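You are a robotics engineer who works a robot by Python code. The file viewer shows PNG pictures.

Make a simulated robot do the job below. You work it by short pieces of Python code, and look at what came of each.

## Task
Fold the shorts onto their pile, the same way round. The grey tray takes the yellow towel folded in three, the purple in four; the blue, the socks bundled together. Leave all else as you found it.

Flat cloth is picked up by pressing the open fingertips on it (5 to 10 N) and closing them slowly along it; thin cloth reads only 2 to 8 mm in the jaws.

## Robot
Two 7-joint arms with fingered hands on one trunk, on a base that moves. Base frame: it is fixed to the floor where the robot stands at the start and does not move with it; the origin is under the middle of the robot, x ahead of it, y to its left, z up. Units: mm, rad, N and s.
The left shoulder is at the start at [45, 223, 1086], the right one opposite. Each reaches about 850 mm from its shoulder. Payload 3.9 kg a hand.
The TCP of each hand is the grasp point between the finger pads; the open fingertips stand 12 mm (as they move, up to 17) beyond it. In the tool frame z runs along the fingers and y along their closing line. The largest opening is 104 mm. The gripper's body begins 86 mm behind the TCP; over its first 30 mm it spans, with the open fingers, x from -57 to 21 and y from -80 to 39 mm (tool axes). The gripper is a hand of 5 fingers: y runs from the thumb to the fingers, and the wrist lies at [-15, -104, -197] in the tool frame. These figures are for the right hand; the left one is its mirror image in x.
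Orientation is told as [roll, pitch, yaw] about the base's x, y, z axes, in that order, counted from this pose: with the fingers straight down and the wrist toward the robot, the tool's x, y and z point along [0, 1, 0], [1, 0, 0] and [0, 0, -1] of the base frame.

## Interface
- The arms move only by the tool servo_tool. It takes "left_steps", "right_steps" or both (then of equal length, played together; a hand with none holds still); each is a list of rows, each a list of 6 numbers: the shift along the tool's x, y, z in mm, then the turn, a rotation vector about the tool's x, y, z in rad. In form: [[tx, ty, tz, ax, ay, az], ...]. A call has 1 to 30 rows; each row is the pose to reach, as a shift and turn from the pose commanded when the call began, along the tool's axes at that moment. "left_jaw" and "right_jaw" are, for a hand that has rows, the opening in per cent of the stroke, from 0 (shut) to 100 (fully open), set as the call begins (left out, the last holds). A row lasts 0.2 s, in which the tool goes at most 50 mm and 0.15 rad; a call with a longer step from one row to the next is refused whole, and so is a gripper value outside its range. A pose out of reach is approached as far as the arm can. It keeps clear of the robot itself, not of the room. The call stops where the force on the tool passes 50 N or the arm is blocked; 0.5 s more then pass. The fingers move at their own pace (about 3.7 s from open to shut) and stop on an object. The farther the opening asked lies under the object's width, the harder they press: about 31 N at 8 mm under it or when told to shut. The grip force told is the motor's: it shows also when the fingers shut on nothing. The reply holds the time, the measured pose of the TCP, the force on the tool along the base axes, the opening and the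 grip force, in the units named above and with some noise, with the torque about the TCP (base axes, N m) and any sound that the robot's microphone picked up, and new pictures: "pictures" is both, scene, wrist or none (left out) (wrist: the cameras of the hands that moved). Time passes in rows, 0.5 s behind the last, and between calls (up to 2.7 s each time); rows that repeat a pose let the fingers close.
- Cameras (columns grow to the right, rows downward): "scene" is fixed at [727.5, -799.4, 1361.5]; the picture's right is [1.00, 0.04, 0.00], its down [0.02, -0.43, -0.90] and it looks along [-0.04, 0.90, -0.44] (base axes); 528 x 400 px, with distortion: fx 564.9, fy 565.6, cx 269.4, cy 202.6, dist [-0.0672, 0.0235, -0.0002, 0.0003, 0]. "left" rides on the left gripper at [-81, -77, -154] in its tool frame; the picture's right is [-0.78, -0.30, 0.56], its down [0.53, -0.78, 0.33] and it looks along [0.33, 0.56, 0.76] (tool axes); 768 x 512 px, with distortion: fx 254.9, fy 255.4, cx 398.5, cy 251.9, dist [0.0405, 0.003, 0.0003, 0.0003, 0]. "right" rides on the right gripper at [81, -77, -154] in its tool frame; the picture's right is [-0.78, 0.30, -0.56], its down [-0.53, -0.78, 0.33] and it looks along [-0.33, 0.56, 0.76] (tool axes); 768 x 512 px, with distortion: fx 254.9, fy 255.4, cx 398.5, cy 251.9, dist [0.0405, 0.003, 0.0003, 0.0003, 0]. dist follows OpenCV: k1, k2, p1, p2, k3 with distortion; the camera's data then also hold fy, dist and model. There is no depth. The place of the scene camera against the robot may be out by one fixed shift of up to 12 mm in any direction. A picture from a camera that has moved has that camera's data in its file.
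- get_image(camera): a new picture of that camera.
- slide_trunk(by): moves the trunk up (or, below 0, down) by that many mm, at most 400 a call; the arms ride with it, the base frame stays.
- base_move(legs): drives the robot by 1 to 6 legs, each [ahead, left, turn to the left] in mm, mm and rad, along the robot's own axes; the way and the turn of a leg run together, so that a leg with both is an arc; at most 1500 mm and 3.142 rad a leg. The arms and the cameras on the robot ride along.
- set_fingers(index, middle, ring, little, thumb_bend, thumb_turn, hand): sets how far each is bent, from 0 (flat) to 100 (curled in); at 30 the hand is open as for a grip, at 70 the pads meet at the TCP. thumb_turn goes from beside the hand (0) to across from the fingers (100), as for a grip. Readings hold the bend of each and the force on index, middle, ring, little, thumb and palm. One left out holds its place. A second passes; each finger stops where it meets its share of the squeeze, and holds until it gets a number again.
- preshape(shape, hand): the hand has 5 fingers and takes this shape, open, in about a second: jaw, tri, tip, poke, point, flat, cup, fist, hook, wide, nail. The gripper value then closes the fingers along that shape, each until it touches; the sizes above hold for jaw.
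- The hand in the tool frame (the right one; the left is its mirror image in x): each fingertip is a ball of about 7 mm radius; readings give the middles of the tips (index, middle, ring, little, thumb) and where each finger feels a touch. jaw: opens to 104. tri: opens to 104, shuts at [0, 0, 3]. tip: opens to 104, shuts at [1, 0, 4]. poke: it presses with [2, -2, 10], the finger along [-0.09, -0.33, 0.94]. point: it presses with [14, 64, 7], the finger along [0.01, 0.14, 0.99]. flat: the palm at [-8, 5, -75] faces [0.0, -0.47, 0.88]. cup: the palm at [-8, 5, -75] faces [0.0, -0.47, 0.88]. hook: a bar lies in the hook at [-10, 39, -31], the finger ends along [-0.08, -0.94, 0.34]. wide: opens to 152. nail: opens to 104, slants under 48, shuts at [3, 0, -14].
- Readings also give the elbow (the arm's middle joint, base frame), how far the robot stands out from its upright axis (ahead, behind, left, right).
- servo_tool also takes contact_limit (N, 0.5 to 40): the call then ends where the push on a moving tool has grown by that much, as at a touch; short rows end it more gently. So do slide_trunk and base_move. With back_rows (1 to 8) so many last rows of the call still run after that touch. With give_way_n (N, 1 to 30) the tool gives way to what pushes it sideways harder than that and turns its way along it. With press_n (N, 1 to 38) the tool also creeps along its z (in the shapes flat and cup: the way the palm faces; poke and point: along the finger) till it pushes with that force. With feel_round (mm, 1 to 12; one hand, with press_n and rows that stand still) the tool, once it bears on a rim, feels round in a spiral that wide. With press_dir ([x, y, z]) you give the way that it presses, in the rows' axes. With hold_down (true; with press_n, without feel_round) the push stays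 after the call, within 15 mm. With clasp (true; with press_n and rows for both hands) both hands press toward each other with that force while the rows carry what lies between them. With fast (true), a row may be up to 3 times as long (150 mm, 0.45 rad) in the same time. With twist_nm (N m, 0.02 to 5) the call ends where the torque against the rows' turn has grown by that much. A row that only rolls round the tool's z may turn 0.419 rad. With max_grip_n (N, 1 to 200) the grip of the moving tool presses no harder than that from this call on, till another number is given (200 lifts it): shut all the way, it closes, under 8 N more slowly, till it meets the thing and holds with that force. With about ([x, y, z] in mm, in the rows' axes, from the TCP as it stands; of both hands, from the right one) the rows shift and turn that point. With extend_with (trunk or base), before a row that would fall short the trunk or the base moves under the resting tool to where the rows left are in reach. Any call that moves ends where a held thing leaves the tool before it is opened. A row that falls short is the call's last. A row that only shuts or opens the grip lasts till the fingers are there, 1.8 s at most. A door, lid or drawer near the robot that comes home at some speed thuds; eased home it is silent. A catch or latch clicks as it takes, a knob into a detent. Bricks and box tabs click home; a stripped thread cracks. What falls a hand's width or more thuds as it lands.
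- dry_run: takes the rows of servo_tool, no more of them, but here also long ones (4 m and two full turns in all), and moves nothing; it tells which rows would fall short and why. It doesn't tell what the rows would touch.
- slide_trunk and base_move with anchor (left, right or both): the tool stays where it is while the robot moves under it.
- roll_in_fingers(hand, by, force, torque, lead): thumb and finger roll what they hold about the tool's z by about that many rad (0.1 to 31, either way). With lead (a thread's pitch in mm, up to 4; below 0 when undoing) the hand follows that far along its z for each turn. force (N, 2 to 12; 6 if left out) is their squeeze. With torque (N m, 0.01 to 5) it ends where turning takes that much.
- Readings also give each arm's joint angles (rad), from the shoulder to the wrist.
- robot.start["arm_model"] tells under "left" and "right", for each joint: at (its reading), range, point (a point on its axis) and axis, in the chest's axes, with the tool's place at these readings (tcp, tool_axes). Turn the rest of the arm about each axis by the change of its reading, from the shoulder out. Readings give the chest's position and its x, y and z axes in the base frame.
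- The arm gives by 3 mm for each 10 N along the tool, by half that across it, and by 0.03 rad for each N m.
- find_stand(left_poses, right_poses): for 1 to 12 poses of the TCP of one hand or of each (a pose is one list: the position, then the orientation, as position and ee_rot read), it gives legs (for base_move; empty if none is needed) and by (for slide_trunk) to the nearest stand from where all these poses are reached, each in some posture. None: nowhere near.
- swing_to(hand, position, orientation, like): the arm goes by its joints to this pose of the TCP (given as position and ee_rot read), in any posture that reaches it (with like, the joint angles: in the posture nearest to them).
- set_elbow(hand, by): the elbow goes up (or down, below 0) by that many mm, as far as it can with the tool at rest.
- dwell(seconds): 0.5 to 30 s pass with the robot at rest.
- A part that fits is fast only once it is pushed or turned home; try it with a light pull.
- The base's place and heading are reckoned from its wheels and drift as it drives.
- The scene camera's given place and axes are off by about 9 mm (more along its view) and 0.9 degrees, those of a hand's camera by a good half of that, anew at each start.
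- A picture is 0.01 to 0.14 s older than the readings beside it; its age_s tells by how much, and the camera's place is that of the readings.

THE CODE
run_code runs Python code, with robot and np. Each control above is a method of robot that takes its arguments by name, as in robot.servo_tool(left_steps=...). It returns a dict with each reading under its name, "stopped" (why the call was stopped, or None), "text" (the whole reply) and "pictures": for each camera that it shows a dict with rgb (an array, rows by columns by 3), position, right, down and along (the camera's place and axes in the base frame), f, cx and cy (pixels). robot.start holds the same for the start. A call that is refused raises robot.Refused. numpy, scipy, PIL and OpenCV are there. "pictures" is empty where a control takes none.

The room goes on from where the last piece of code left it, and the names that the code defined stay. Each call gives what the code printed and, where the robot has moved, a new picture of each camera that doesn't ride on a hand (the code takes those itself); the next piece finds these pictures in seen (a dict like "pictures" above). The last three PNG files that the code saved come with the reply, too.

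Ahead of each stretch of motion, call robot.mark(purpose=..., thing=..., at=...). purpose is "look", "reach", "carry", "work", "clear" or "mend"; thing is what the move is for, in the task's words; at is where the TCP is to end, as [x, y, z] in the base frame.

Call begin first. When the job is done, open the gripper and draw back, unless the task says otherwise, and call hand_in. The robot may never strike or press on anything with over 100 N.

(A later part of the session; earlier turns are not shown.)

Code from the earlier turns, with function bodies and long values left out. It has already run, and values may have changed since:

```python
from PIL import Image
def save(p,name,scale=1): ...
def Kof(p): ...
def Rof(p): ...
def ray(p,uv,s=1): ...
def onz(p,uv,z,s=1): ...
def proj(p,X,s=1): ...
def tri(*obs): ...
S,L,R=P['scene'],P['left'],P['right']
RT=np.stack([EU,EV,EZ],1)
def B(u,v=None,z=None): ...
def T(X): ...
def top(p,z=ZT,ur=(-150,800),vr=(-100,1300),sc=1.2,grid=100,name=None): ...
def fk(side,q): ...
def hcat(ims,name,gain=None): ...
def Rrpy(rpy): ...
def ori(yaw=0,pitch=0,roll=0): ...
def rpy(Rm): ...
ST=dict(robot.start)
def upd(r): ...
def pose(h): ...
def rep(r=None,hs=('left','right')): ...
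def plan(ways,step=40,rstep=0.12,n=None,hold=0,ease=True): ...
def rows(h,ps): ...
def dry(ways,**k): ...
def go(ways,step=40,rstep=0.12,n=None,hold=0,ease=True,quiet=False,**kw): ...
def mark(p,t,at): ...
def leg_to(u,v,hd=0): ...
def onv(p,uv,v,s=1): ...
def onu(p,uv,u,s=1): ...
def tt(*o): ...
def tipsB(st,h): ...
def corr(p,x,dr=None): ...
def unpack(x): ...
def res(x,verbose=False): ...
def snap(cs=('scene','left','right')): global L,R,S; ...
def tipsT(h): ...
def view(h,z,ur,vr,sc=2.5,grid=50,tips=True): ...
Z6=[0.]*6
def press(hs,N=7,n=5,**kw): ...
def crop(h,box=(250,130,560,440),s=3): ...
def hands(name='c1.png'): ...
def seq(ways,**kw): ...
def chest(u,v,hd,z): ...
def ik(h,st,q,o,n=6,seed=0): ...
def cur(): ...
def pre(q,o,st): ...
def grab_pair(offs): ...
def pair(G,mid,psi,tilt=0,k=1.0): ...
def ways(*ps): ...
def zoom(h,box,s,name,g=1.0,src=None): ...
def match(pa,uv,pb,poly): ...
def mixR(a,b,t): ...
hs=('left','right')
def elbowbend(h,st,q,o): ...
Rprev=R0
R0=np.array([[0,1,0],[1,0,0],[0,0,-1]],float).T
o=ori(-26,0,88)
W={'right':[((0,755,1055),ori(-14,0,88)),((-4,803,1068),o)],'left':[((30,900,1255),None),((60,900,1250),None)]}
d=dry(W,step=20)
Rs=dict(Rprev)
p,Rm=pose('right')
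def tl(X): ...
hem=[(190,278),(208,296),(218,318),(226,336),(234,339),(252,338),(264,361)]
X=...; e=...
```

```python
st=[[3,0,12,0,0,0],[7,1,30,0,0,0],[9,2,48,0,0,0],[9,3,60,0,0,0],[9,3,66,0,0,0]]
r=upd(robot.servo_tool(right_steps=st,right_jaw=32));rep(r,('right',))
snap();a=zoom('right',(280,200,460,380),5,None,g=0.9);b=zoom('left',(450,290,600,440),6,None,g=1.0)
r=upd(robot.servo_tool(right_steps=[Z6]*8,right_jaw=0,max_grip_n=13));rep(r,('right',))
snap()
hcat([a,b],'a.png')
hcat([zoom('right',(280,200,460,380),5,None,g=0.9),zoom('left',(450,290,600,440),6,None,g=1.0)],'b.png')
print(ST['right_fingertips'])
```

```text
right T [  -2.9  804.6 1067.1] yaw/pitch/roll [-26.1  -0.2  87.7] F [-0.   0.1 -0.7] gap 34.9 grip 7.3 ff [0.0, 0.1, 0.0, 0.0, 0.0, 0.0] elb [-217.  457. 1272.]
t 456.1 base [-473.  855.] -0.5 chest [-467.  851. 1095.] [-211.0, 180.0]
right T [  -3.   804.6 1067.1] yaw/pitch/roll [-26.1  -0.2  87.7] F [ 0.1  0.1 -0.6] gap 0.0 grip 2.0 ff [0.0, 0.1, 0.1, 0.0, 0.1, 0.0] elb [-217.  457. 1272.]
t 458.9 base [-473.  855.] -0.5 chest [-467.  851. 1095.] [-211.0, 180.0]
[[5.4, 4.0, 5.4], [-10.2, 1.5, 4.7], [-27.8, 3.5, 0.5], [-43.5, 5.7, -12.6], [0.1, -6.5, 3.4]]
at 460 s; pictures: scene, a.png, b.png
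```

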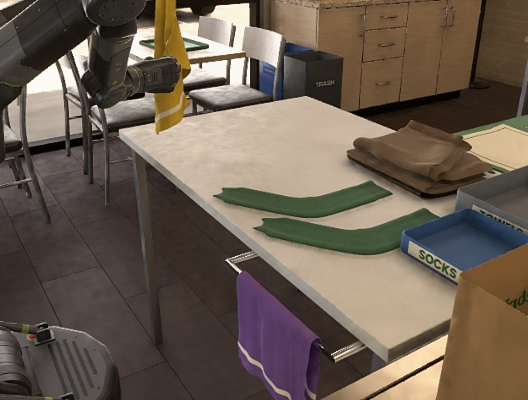

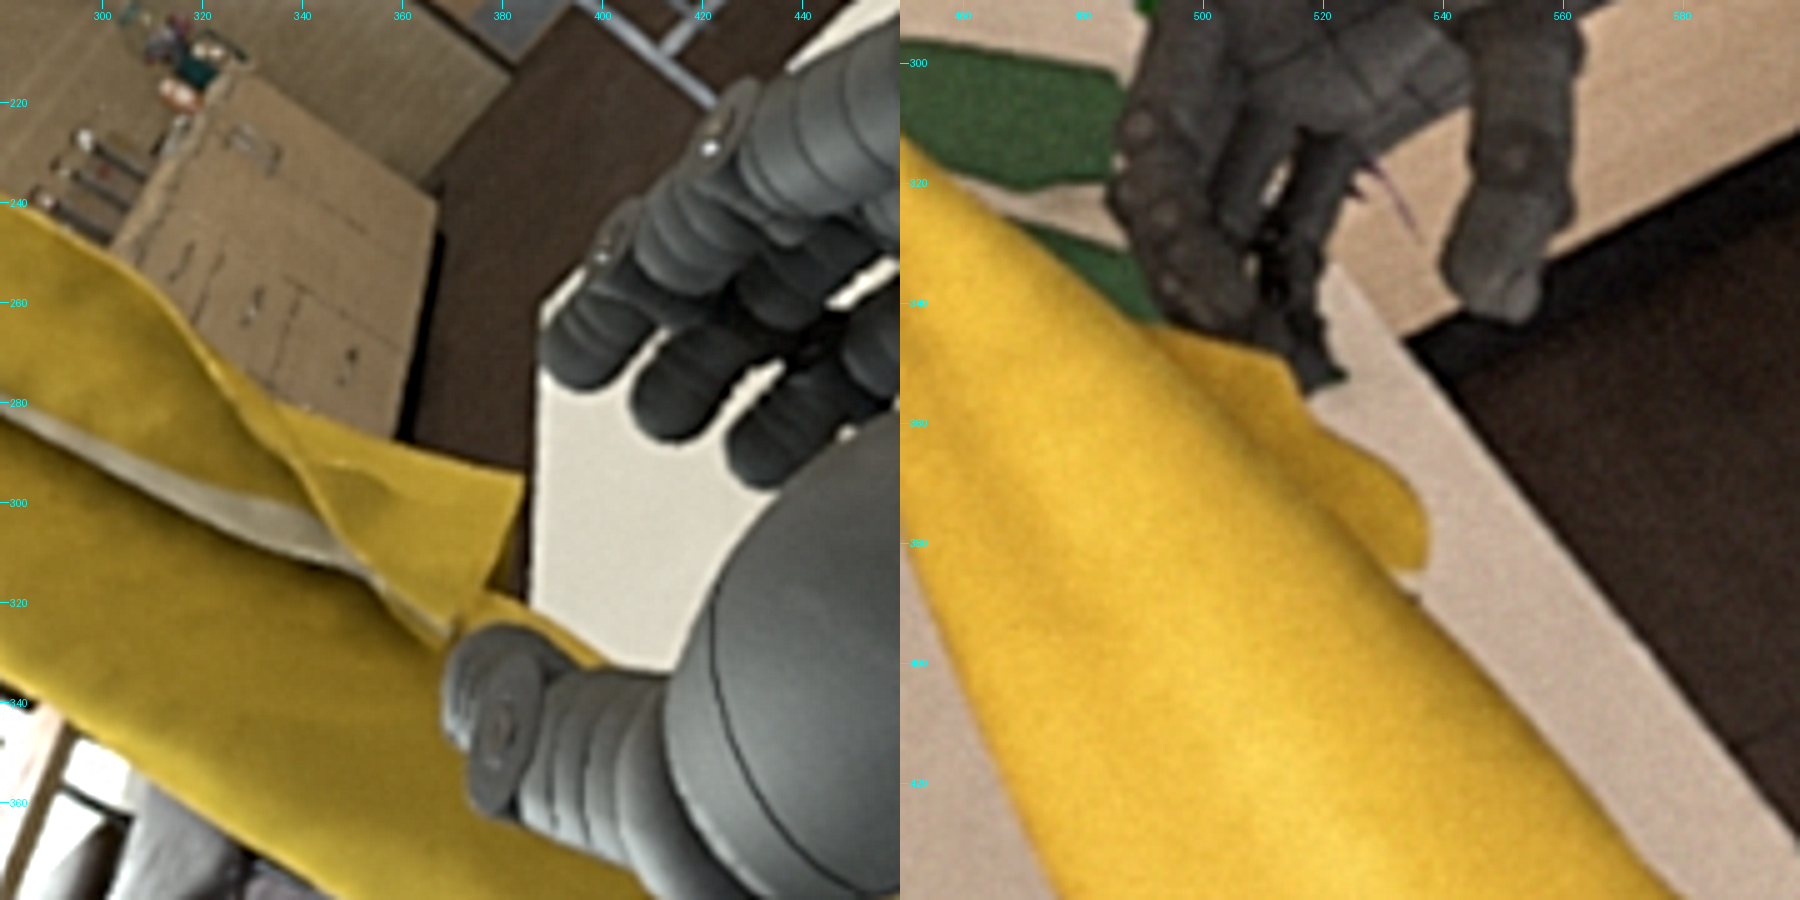

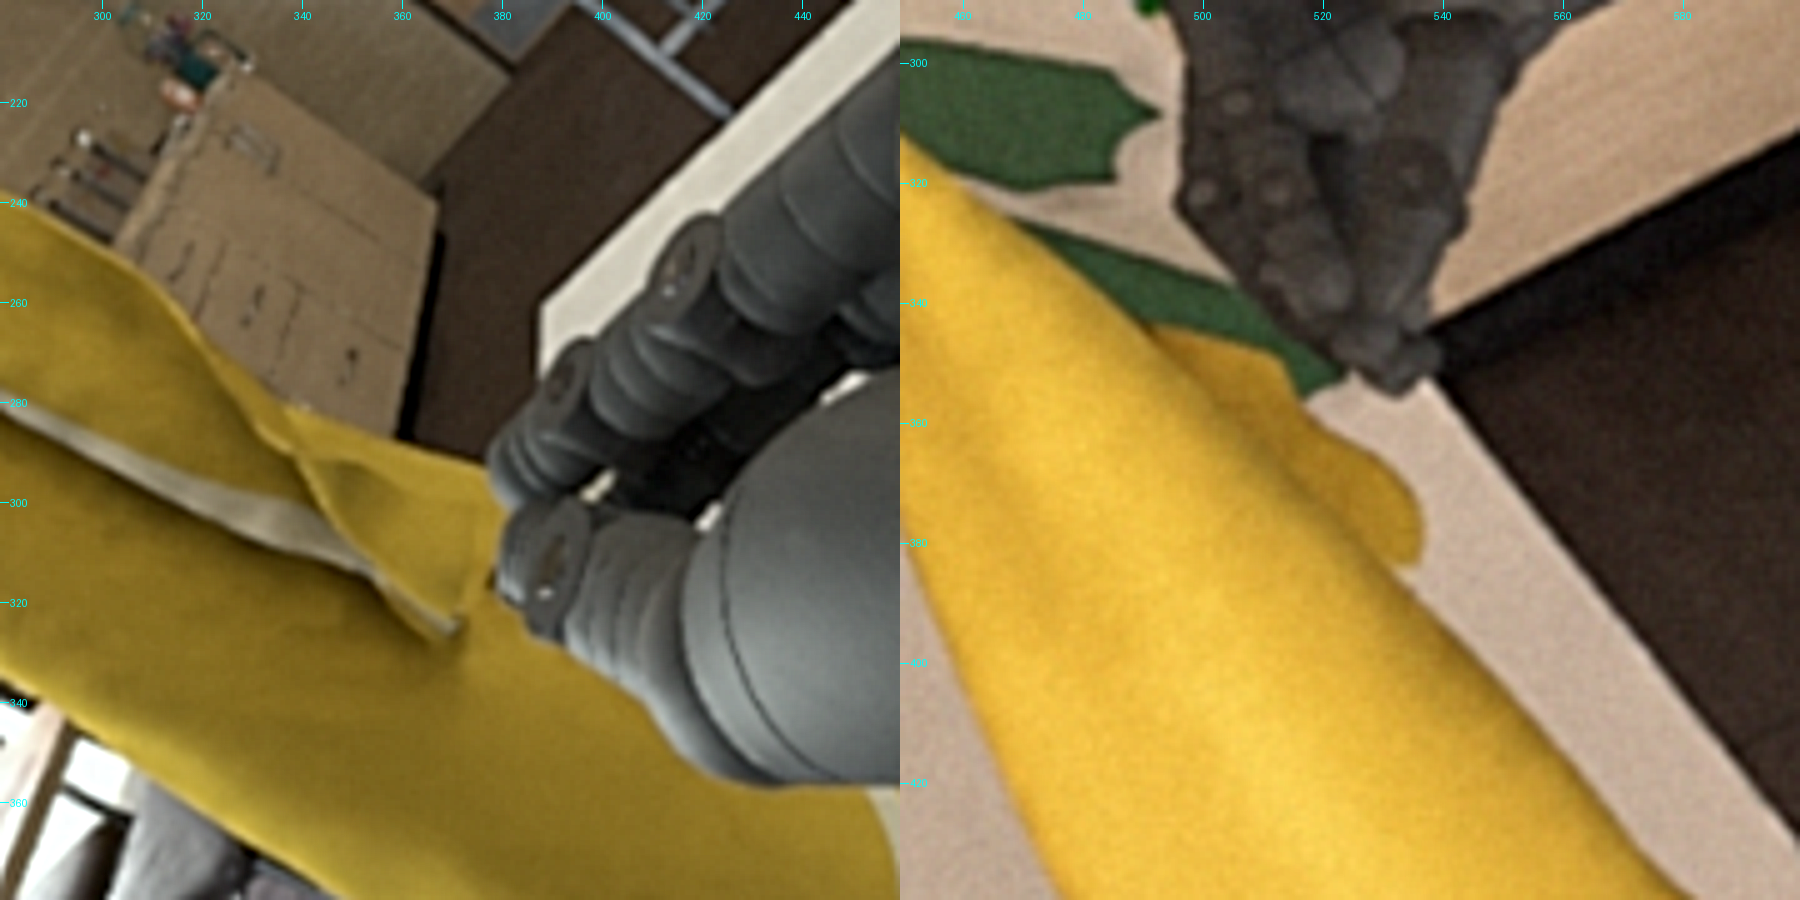

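```python
d=robot.dry_run(right_steps=st);print('\n'.join(l for l in d['text'].split('\n') if 'fingertips at' not in l))
print(ST['right_joint angles'],[ (k,v) for k,v in ST.items() if 'right hand' in k])
```

```text
right hand would fall short: row 1, 2, 3, 4, 5 (row 1: joint 3, 5 at its end (1 is at the shoulder); short by 10.0 mm and 0.0 rad; another posture of the arm reaches the last pose; with extend_with the robot looks for a place from which the rows are in reach)
[2.443, 0.578, -2.557, 2.456, 2.864, 1.185, 0.812] [('stopped in row 4 (right hand)', 'the held thing left the tool; the commanded pose is now the measured one'), ('right hand out of reach, approached as far as the arm can', 'row 1 (row 1: joint 3, 5 at its end (1 is at the shoulder); short by 11.0 mm and 0.0 rad)')]
at 462 s; pictures: scene
```

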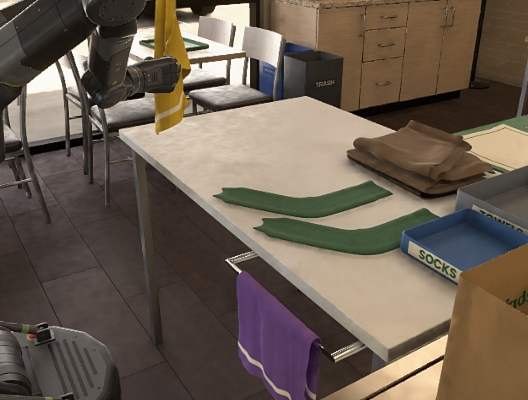

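```python
p,Rm=pose('right');dl=-(RT.T@(Rm@np.array([9,3,64.])));pl=T(pose('left')[0]);print(dl)
mark('mend','yellow towel',tuple(pl+dl))
r=upd(robot.servo_tool(right_steps=[Z6]*4,right_jaw=33))
go({'left':[(tuple(pl+dl),None)]},step=8,hold=2)
snap()
hcat([zoom('right',(280,200,460,380),5,None,g=0.9),zoom('left',(450,290,600,440),6,None,g=1.0)],'b.png')
```

```text
[-31.035 -56.404  -6.435]
left T [  28.4  843.4 1243.6] yaw/pitch/roll [-94.8  35.3  -4.9] F [0.4 0.4 0.5] gap 0.0 grip 12.8 ff [0.0, 0.0, 0.1, 0.1, 0.0, 0.0] elb [-128. 1180. 1167.]
t 466.7 base [-473.  855.] -0.5 chest [-467.  851. 1095.] [-211.0, 180.0]
at 468 s; pictures: scene, b.png
```

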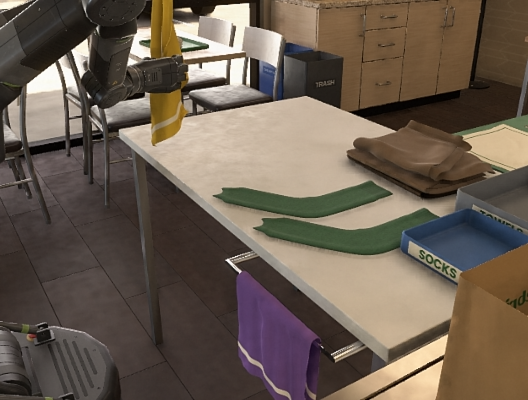

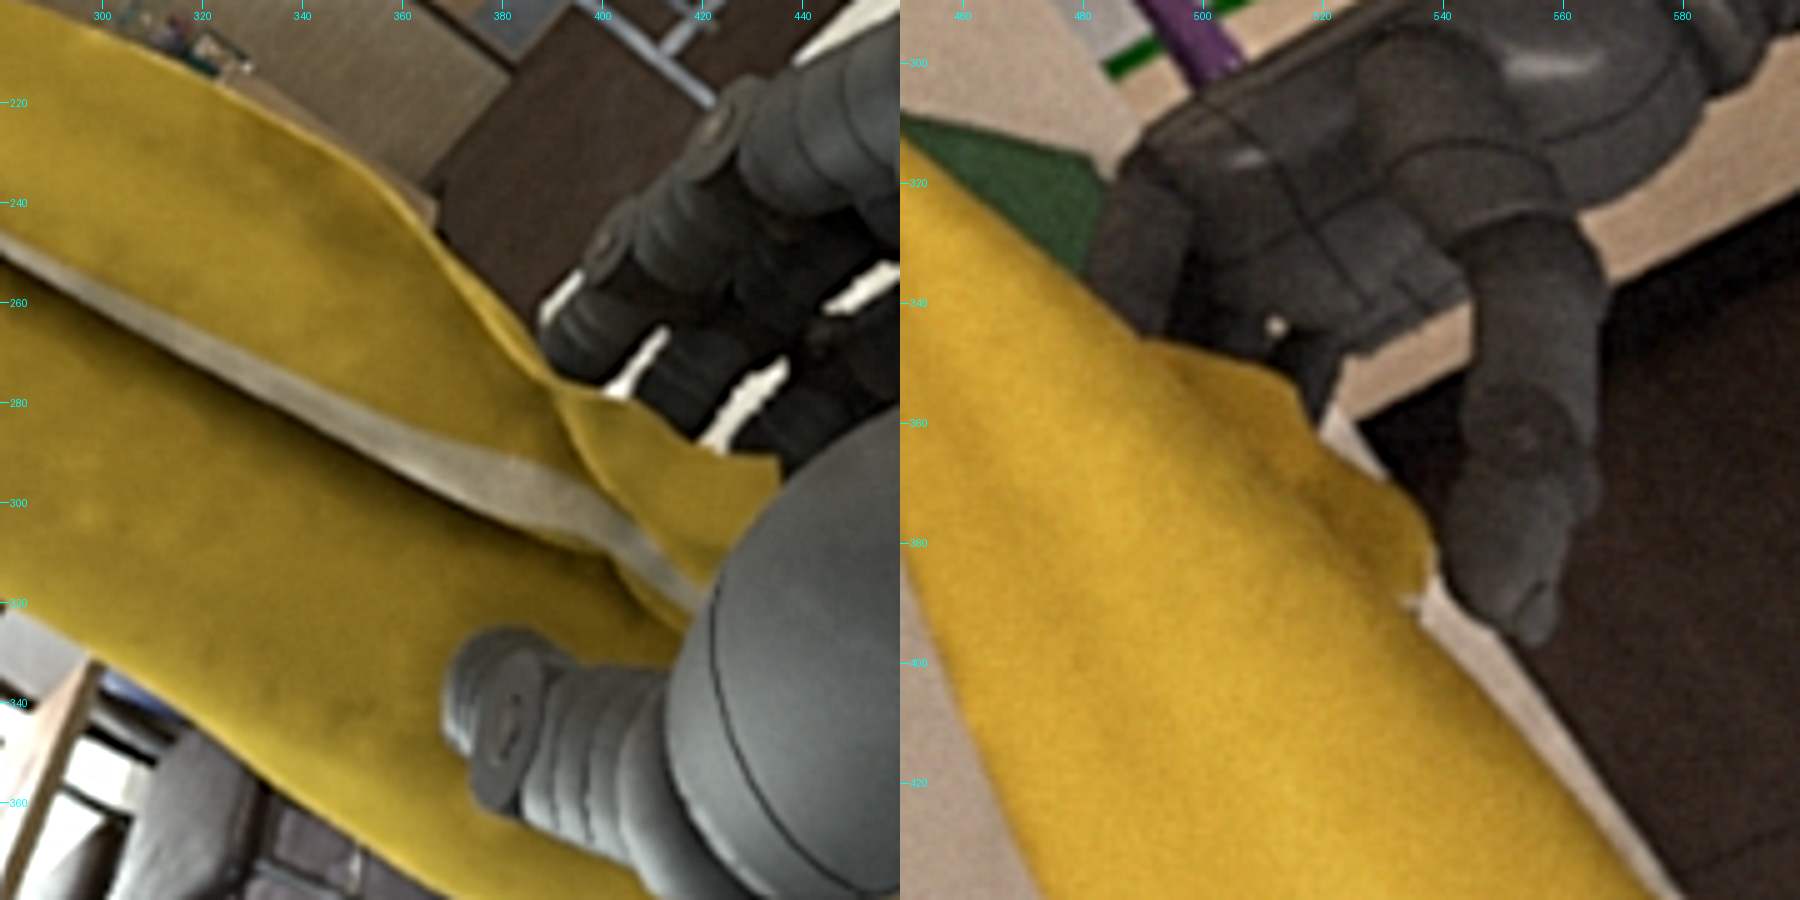

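```python
r=upd(robot.servo_tool(right_steps=[Z6]*8,right_jaw=0,max_grip_n=13));rep(r,('right',))
snap()
hcat([zoom('right',(280,200,460,380),5,None,g=0.9),zoom('left',(450,290,600,440),6,None,g=1.0)],'b.png')
print(ST['right_fingertips'])
W={'right':[((25,770,1085),ori(-5,3,80)),((30,745,1150),ori(10,10,45)),((-10,738,1195),ori(12,18,5))],
   'left':[((40,870,1240),ori(-80,32,-10)),((30,912,1220),ori(-50,25,-20)),((-10,932,1195),ori(-15,18,-25))]}
d=dry(W,step=25,rstep=0.1)
```

```text
right T [  -3.   804.5 1067.1] yaw/pitch/roll [-26.1  -0.2  87.7] F [-0.1 -0.  -0.6] gap 0.0 grip 13.0 ff [0.0, 0.0, 0.1, 0.0, 0.0, 0.1] elb [-217.  457. 1272.]
t 472.9 base [-473.  855.] -0.5 chest [-467.  851. 1095.] [-211.0, 180.0]
[[5.2, 5.6, 4.3], [-10.8, 1.3, 4.2], [-27.0, -1.0, -0.6], [-43.2, 3.0, -11.1], [-0.3, -6.8, 4.3]]
20 rows: every row is in reach
at 475 s; pictures: scene, b.png
```

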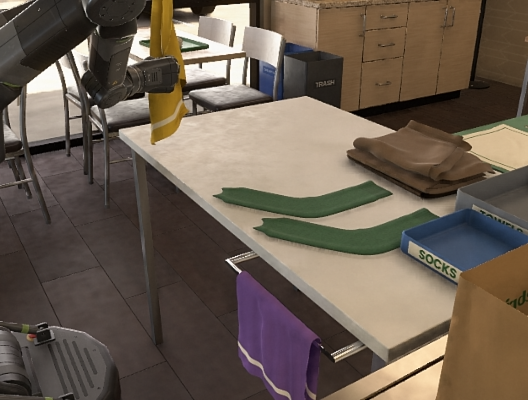

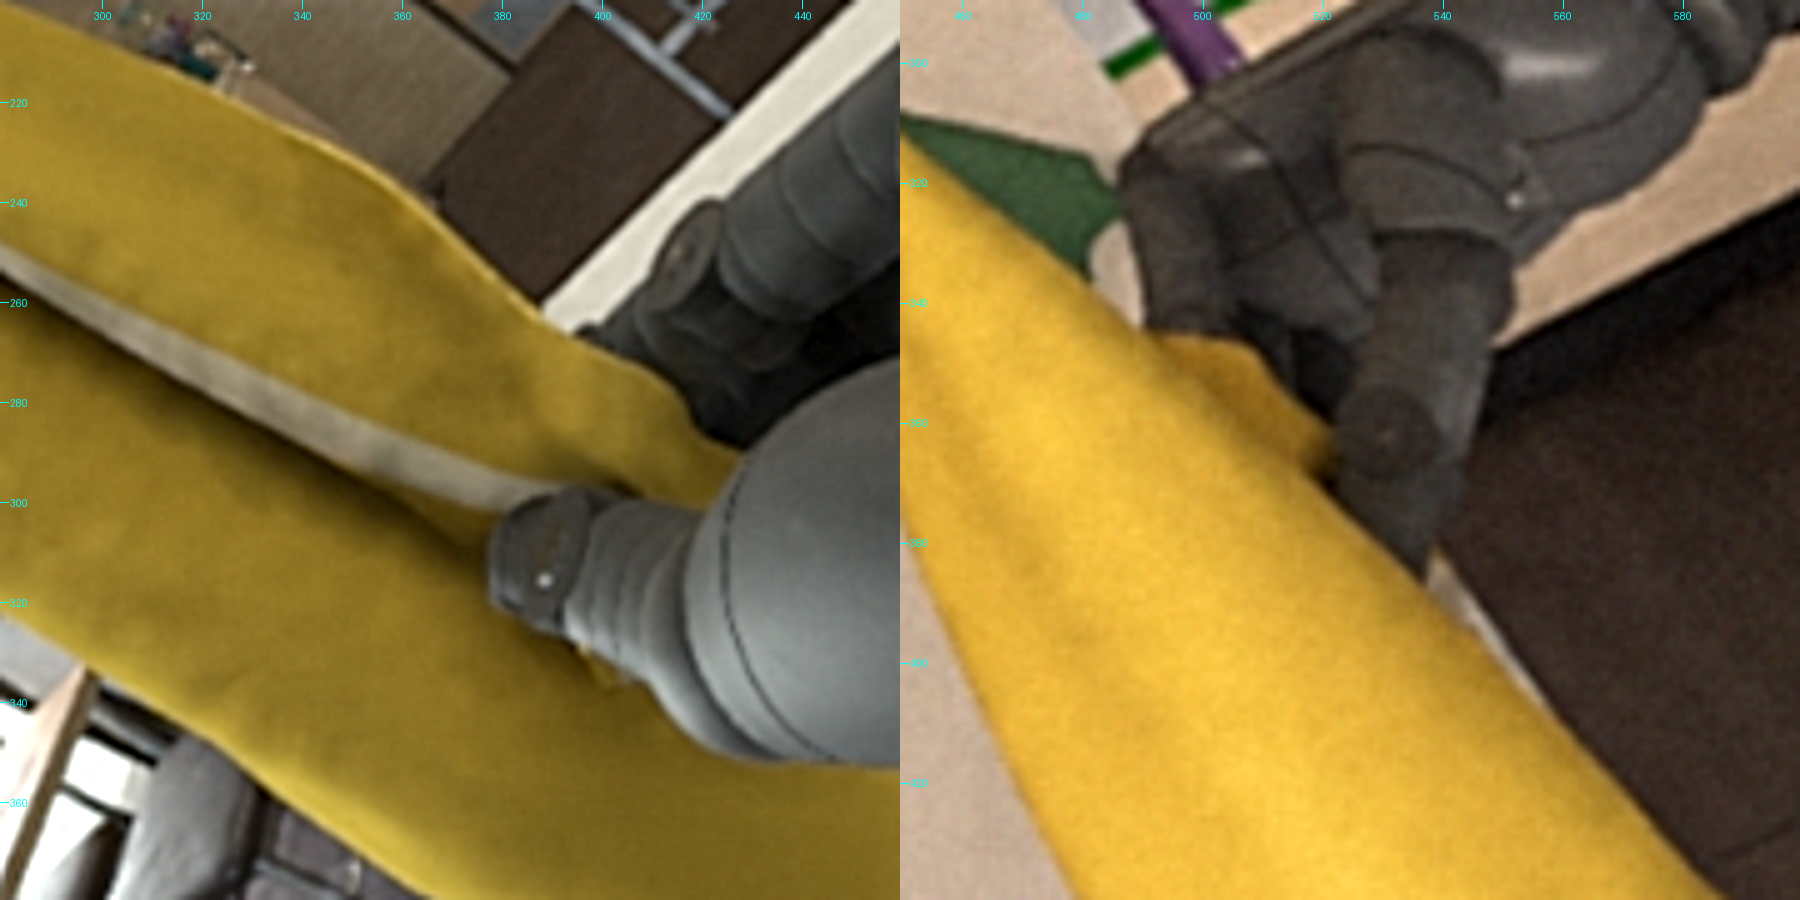

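```python
mark('mend','yellow towel',(-10,835,1200))
W={'right':[((25,772,1087),ori(-5,3,80)),((30,747,1152),ori(10,10,45)),((-10,744,1200),ori(14,18,8))],
   'left':[((40,870,1240),ori(-80,32,-10)),((30,912,1222),ori(-50,25,-20)),((-10,925,1200),ori(-18,18,-25))]}
d=dry(W,step=25,rstep=0.1)
if 'every row' in d['text']:
    go(W,step=25,rstep=0.1,hold=1)
    snap()
    hcat([Image.fromarray(L['rgb']),Image.fromarray(R['rgb'])],'b.png')
    zoom('scene',(80,0,300,220),5,'a.png',g=0.8)
```

```text
19 rows: every row is in reach
right T [ -10.3  744.8 1200.1] yaw/pitch/roll [14.  18.2  7.9] F [-0.2  0.5  0. ] gap 0.0 grip 13.2 ff [0.1, 0.0, 0.0, 0.0, 0.0, 0.0] elb [-293.  403. 1286.]
left T [  -9.4  925.  1200.2] yaw/pitch/roll [-18.1  18.  -24.8] F [ 0.6 -0.5  0.3] gap 0.0 grip 13.1 ff [0.0, 0.0, 0.1, 0.1, 0.0, 0.0] elb [-252. 1317. 1224.]
t 480.2 base [-473.  855.] -0.5 chest [-468.  851. 1095.] [-211.0, 180.0]
at 481 s; pictures: scene, b.png, a.png
```

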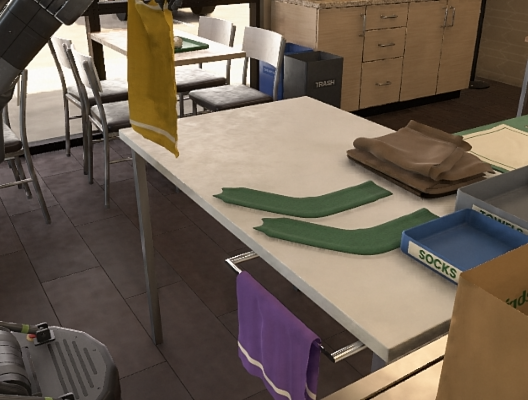

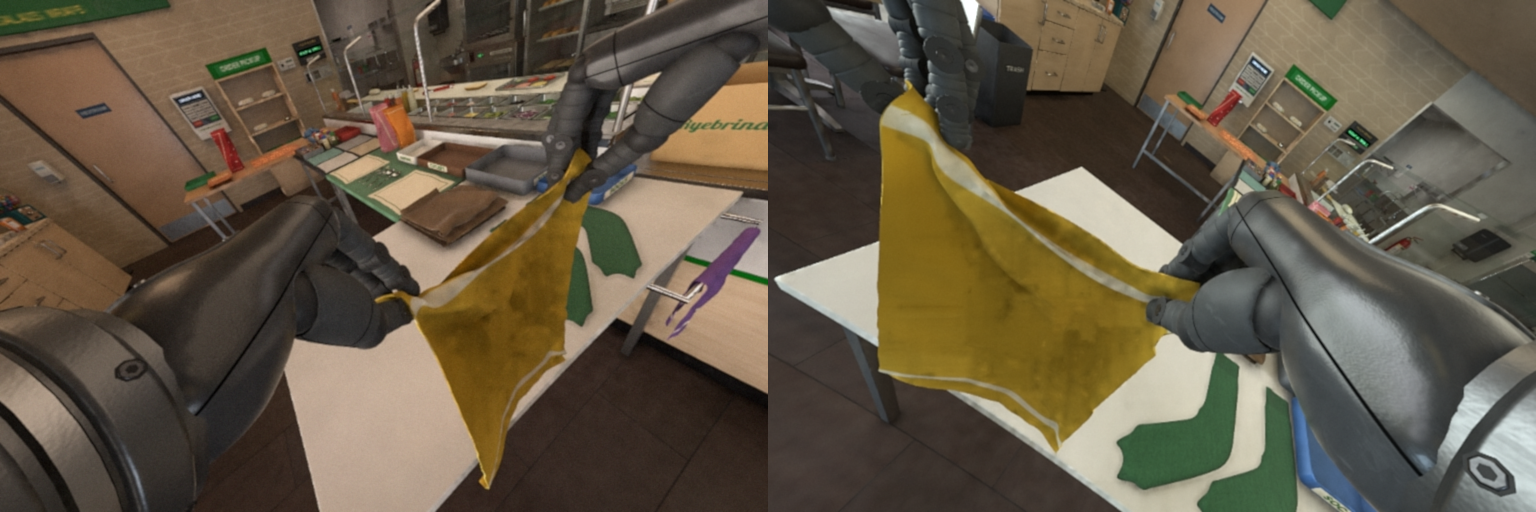

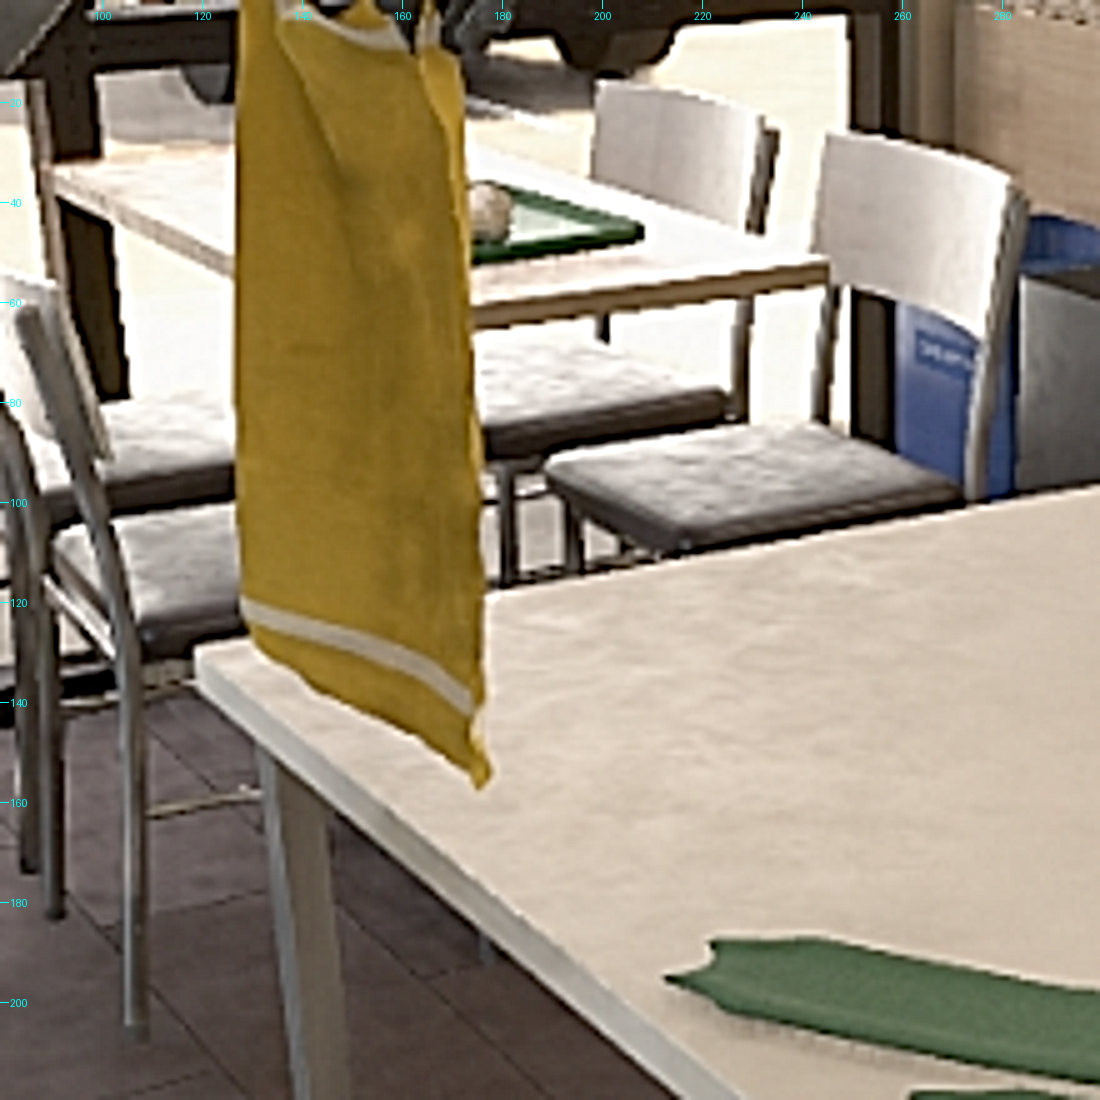

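```python
mark('mend','yellow towel',(275,835,824))
def LR(u,z,pit,rl,dz=0,du=0): return {'left':((u+du,930,z+dz),ori(-14,pit,-rl)),'right':((u-du,740,z-dz),ori(12,pit,rl/3))}
W=ways(LR(-62,1165,16,22,6),LR(-62,1085,14,20,7),LR(10,985,10,18,6,3),LR(120,880,6,15,3,6),LR(210,836,4,12,1,8),LR(276,824,4,10,0,8))
d=dry(W,step=30)
if 'every row' in d['text']:
    go(W,step=27)
    snap();a=zoom('scene',(130,70,330,220),4,None,g=0.8)
    r=upd(robot.servo_tool(left_steps=[Z6]*6,right_steps=[Z6]*6,left_jaw=36,right_jaw=36));rep(r,hs)
    snap();hands()
    hcat([a,zoom('scene',(130,70,330,220),4,None,g=0.8)],'a.png')
    hcat([view('left',803,(50,380),(680,1000),2.9),view('right',803,(50,380),(680,1000),2.9)],'c.png')
```

```text
22 rows: every row is in reach
left T [284.  926.8 824.4] yaw/pitch/roll [-14.    3.9 -10.5] F [-0.1 -3.3  0.5] gap 0.0 grip 13.1 ff [0.0, 0.0, 0.1, 0.0, 0.1, 0.0] elb [-103. 1106. 1057.]
right T [267.3 741.9 824.3] yaw/pitch/roll [12.3  4.2  3.5] F [0. 3. 0.] gap 0.0 grip 12.7 ff [0.0, 0.0, 0.0, 0.0, 0.0, 0.1] elb [-109.  559. 1086.]
t 486.7 base [-473.  855.] -0.5 chest [-465.  851. 1094.] [-211.0, 180.0]
left T [283.6 928.1 823.8] yaw/pitch/roll [-14.    3.9 -10.2] F [-0.  -0.2  0.1] gap 36.7 grip 0.1 ff [0.0, 0.0, 0.1, 0.0, 0.0, 0.0] elb [-103. 1107. 1058.]
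right T [268.4 740.  823.9] yaw/pitch/roll [12.1  4.3  3.3] F [-0.3 -0.1  0.3] gap 37.4 grip 0.0 ff [0.0, 0.0, 0.0, 0.0, 0.0, 0.0] elb [-109.  559. 1086.]
t 490.5 base [-473.  855.] -0.5 chest [-465.  851. 1094.] [-211.0, 180.0]
at 491 s; pictures: scene, c1.png, a.png, c.png
```

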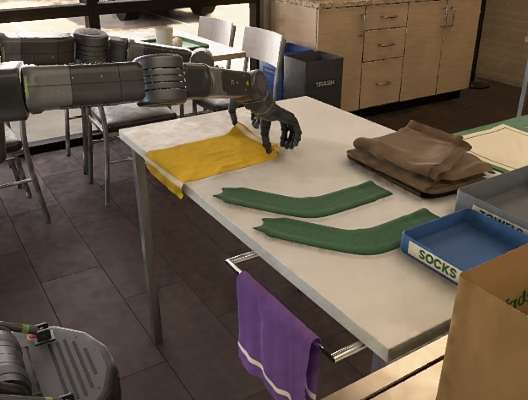

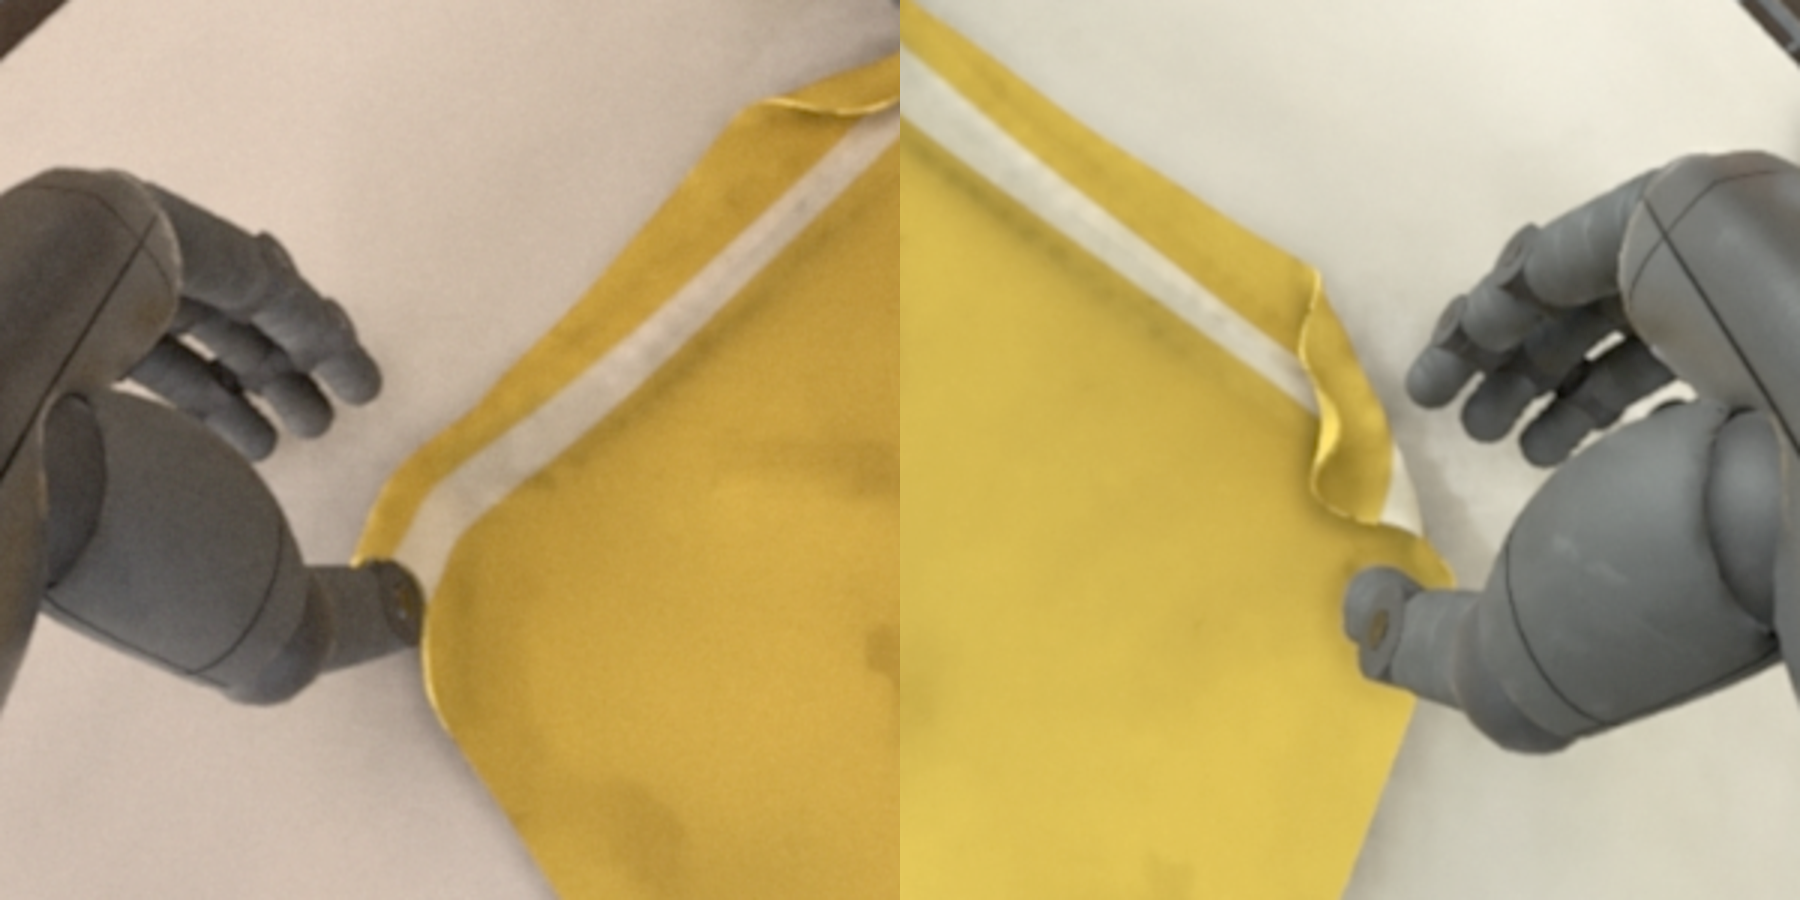

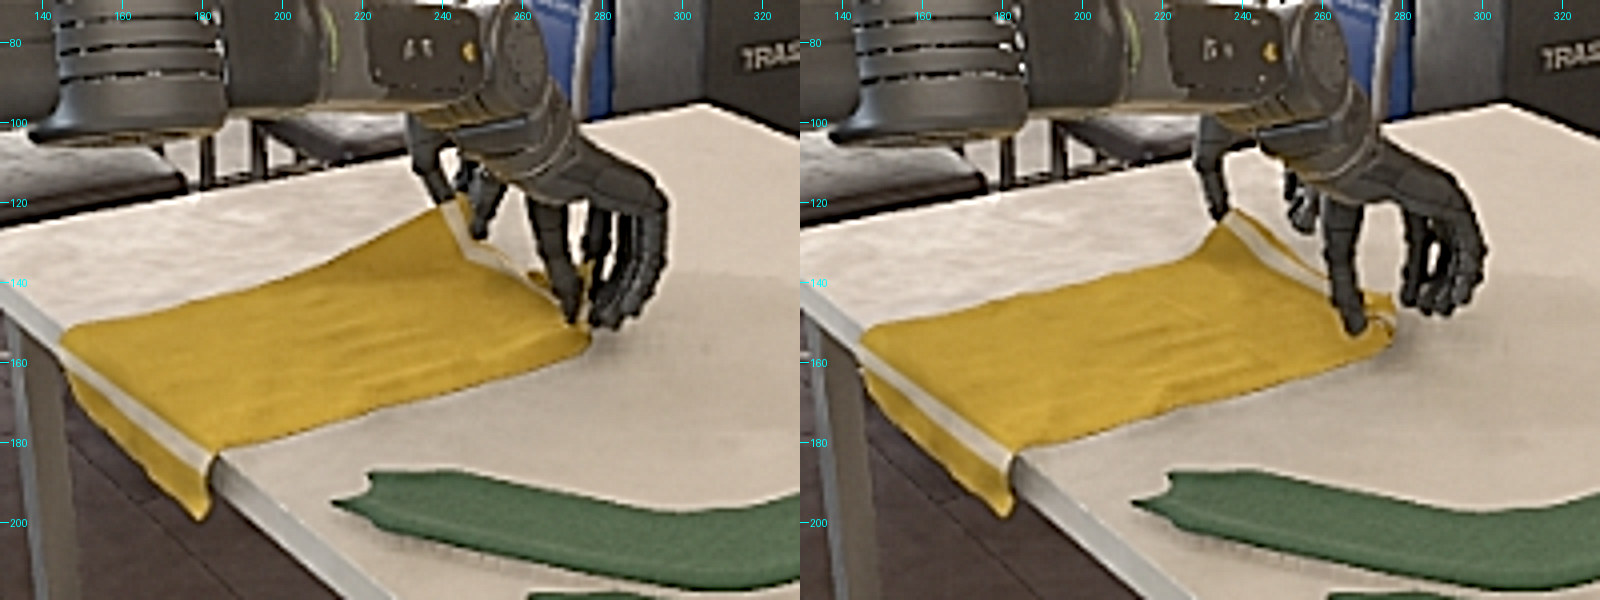

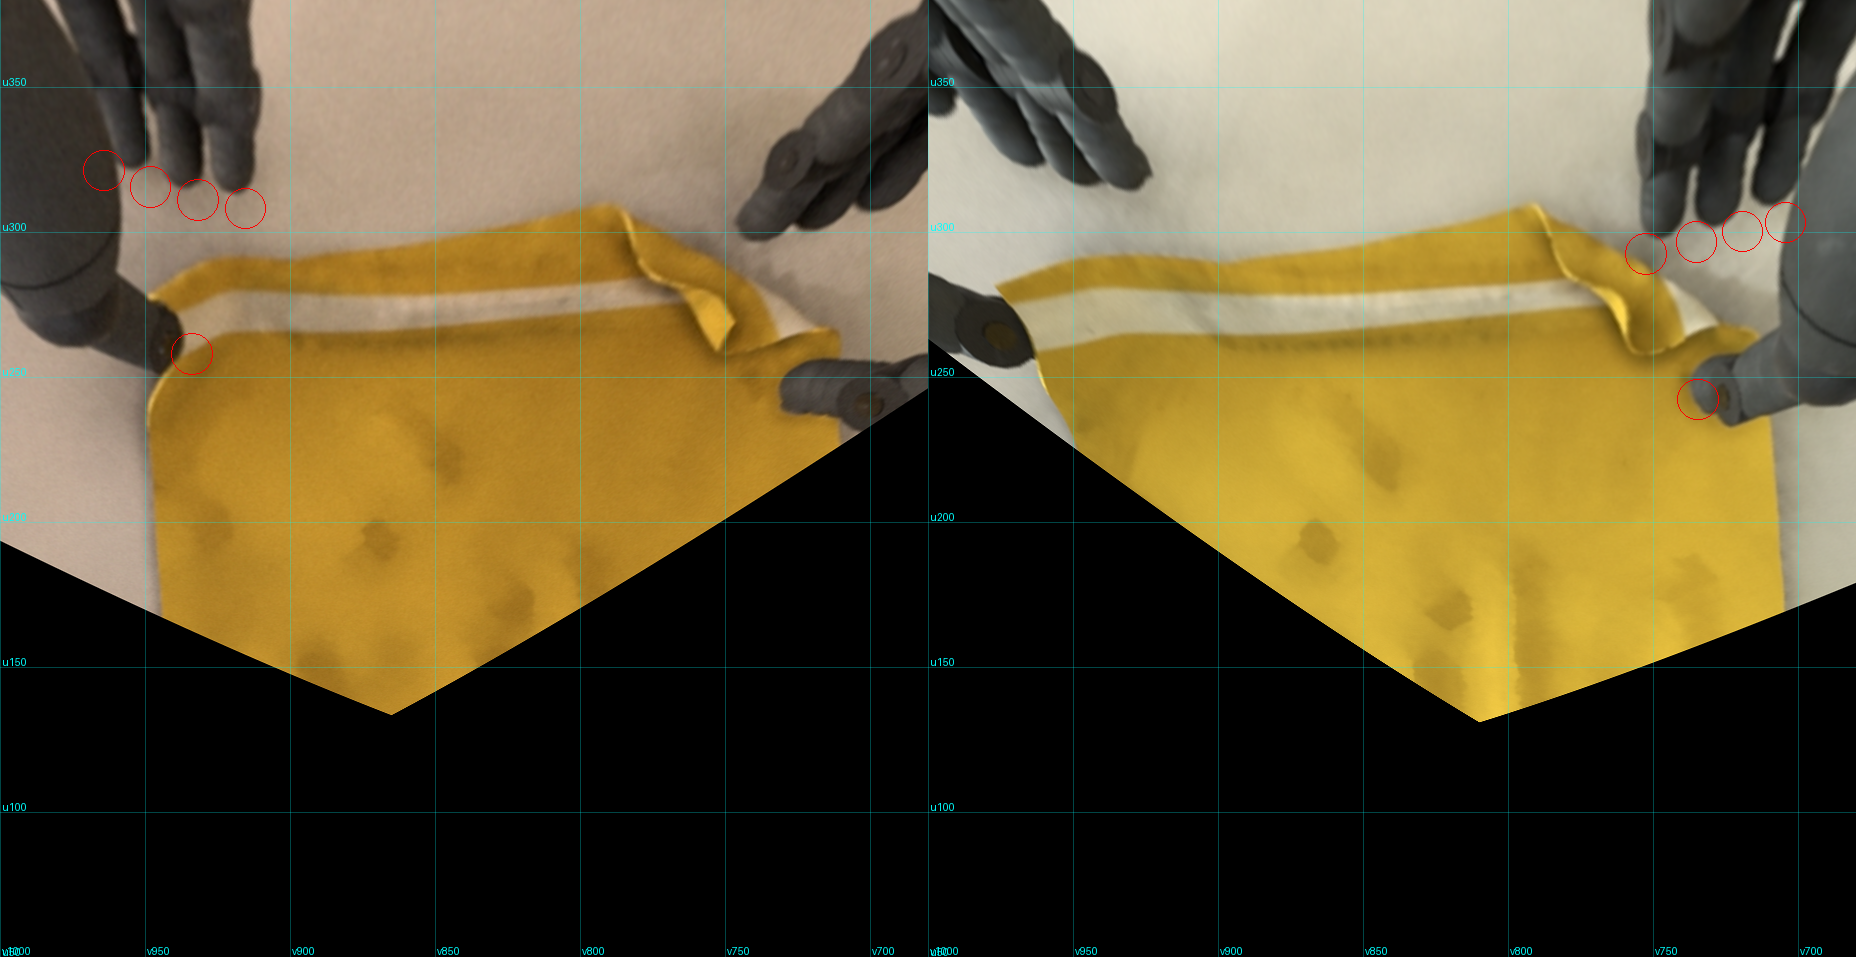

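```python
mark('reach','yellow towel',(187,826,865))
W={'left':[((288,950,826),None),((285,968,836),None),((250,950,872),ori(-8,2,-4)),((181,906,868),ori(-6,-1,0))],
   'right':[((268,740,835),None),((266,740,850),None),((240,742,872),ori(20,2,1)),((193,746,868),ori(26,-1,0))]}
d=dry(W,step=20)
if 'every row' in d['text']:
    go(W,step=22,left_jaw=38,right_jaw=38)
    snap();hands()
    zoom('scene',(130,70,330,220),5,'a.png',g=0.8)
    hcat([view('left',802,(20,350),(680,1000),2.9),view('right',802,(20,350),(680,1000),2.9)],'c.png')
```

```text
11 rows: every row is in reach
left T [180.3 906.  868. ] yaw/pitch/roll [-6.  -0.6  0. ] F [0.2 0.1 0.1] gap 38.5 grip 0.1 ff [0.0, 0.1, 0.0, 0.1, 0.0, 0.0] elb [-115. 1149. 1157.]
right T [192.5 745.2 868. ] yaw/pitch/roll [25.8 -1.2  0. ] F [-0.3 -0.2  0.1] gap 38.5 grip 0.3 ff [0.0, 0.1, 0.1, 0.1, 0.1, 0.0] elb [-128.  506. 1132.]
t 493.2 base [-473.  855.] -0.5 chest [-465.  851. 1094.] [-211.0, 180.0]
at 493 s; pictures: scene, c1.png, a.png, c.png
```

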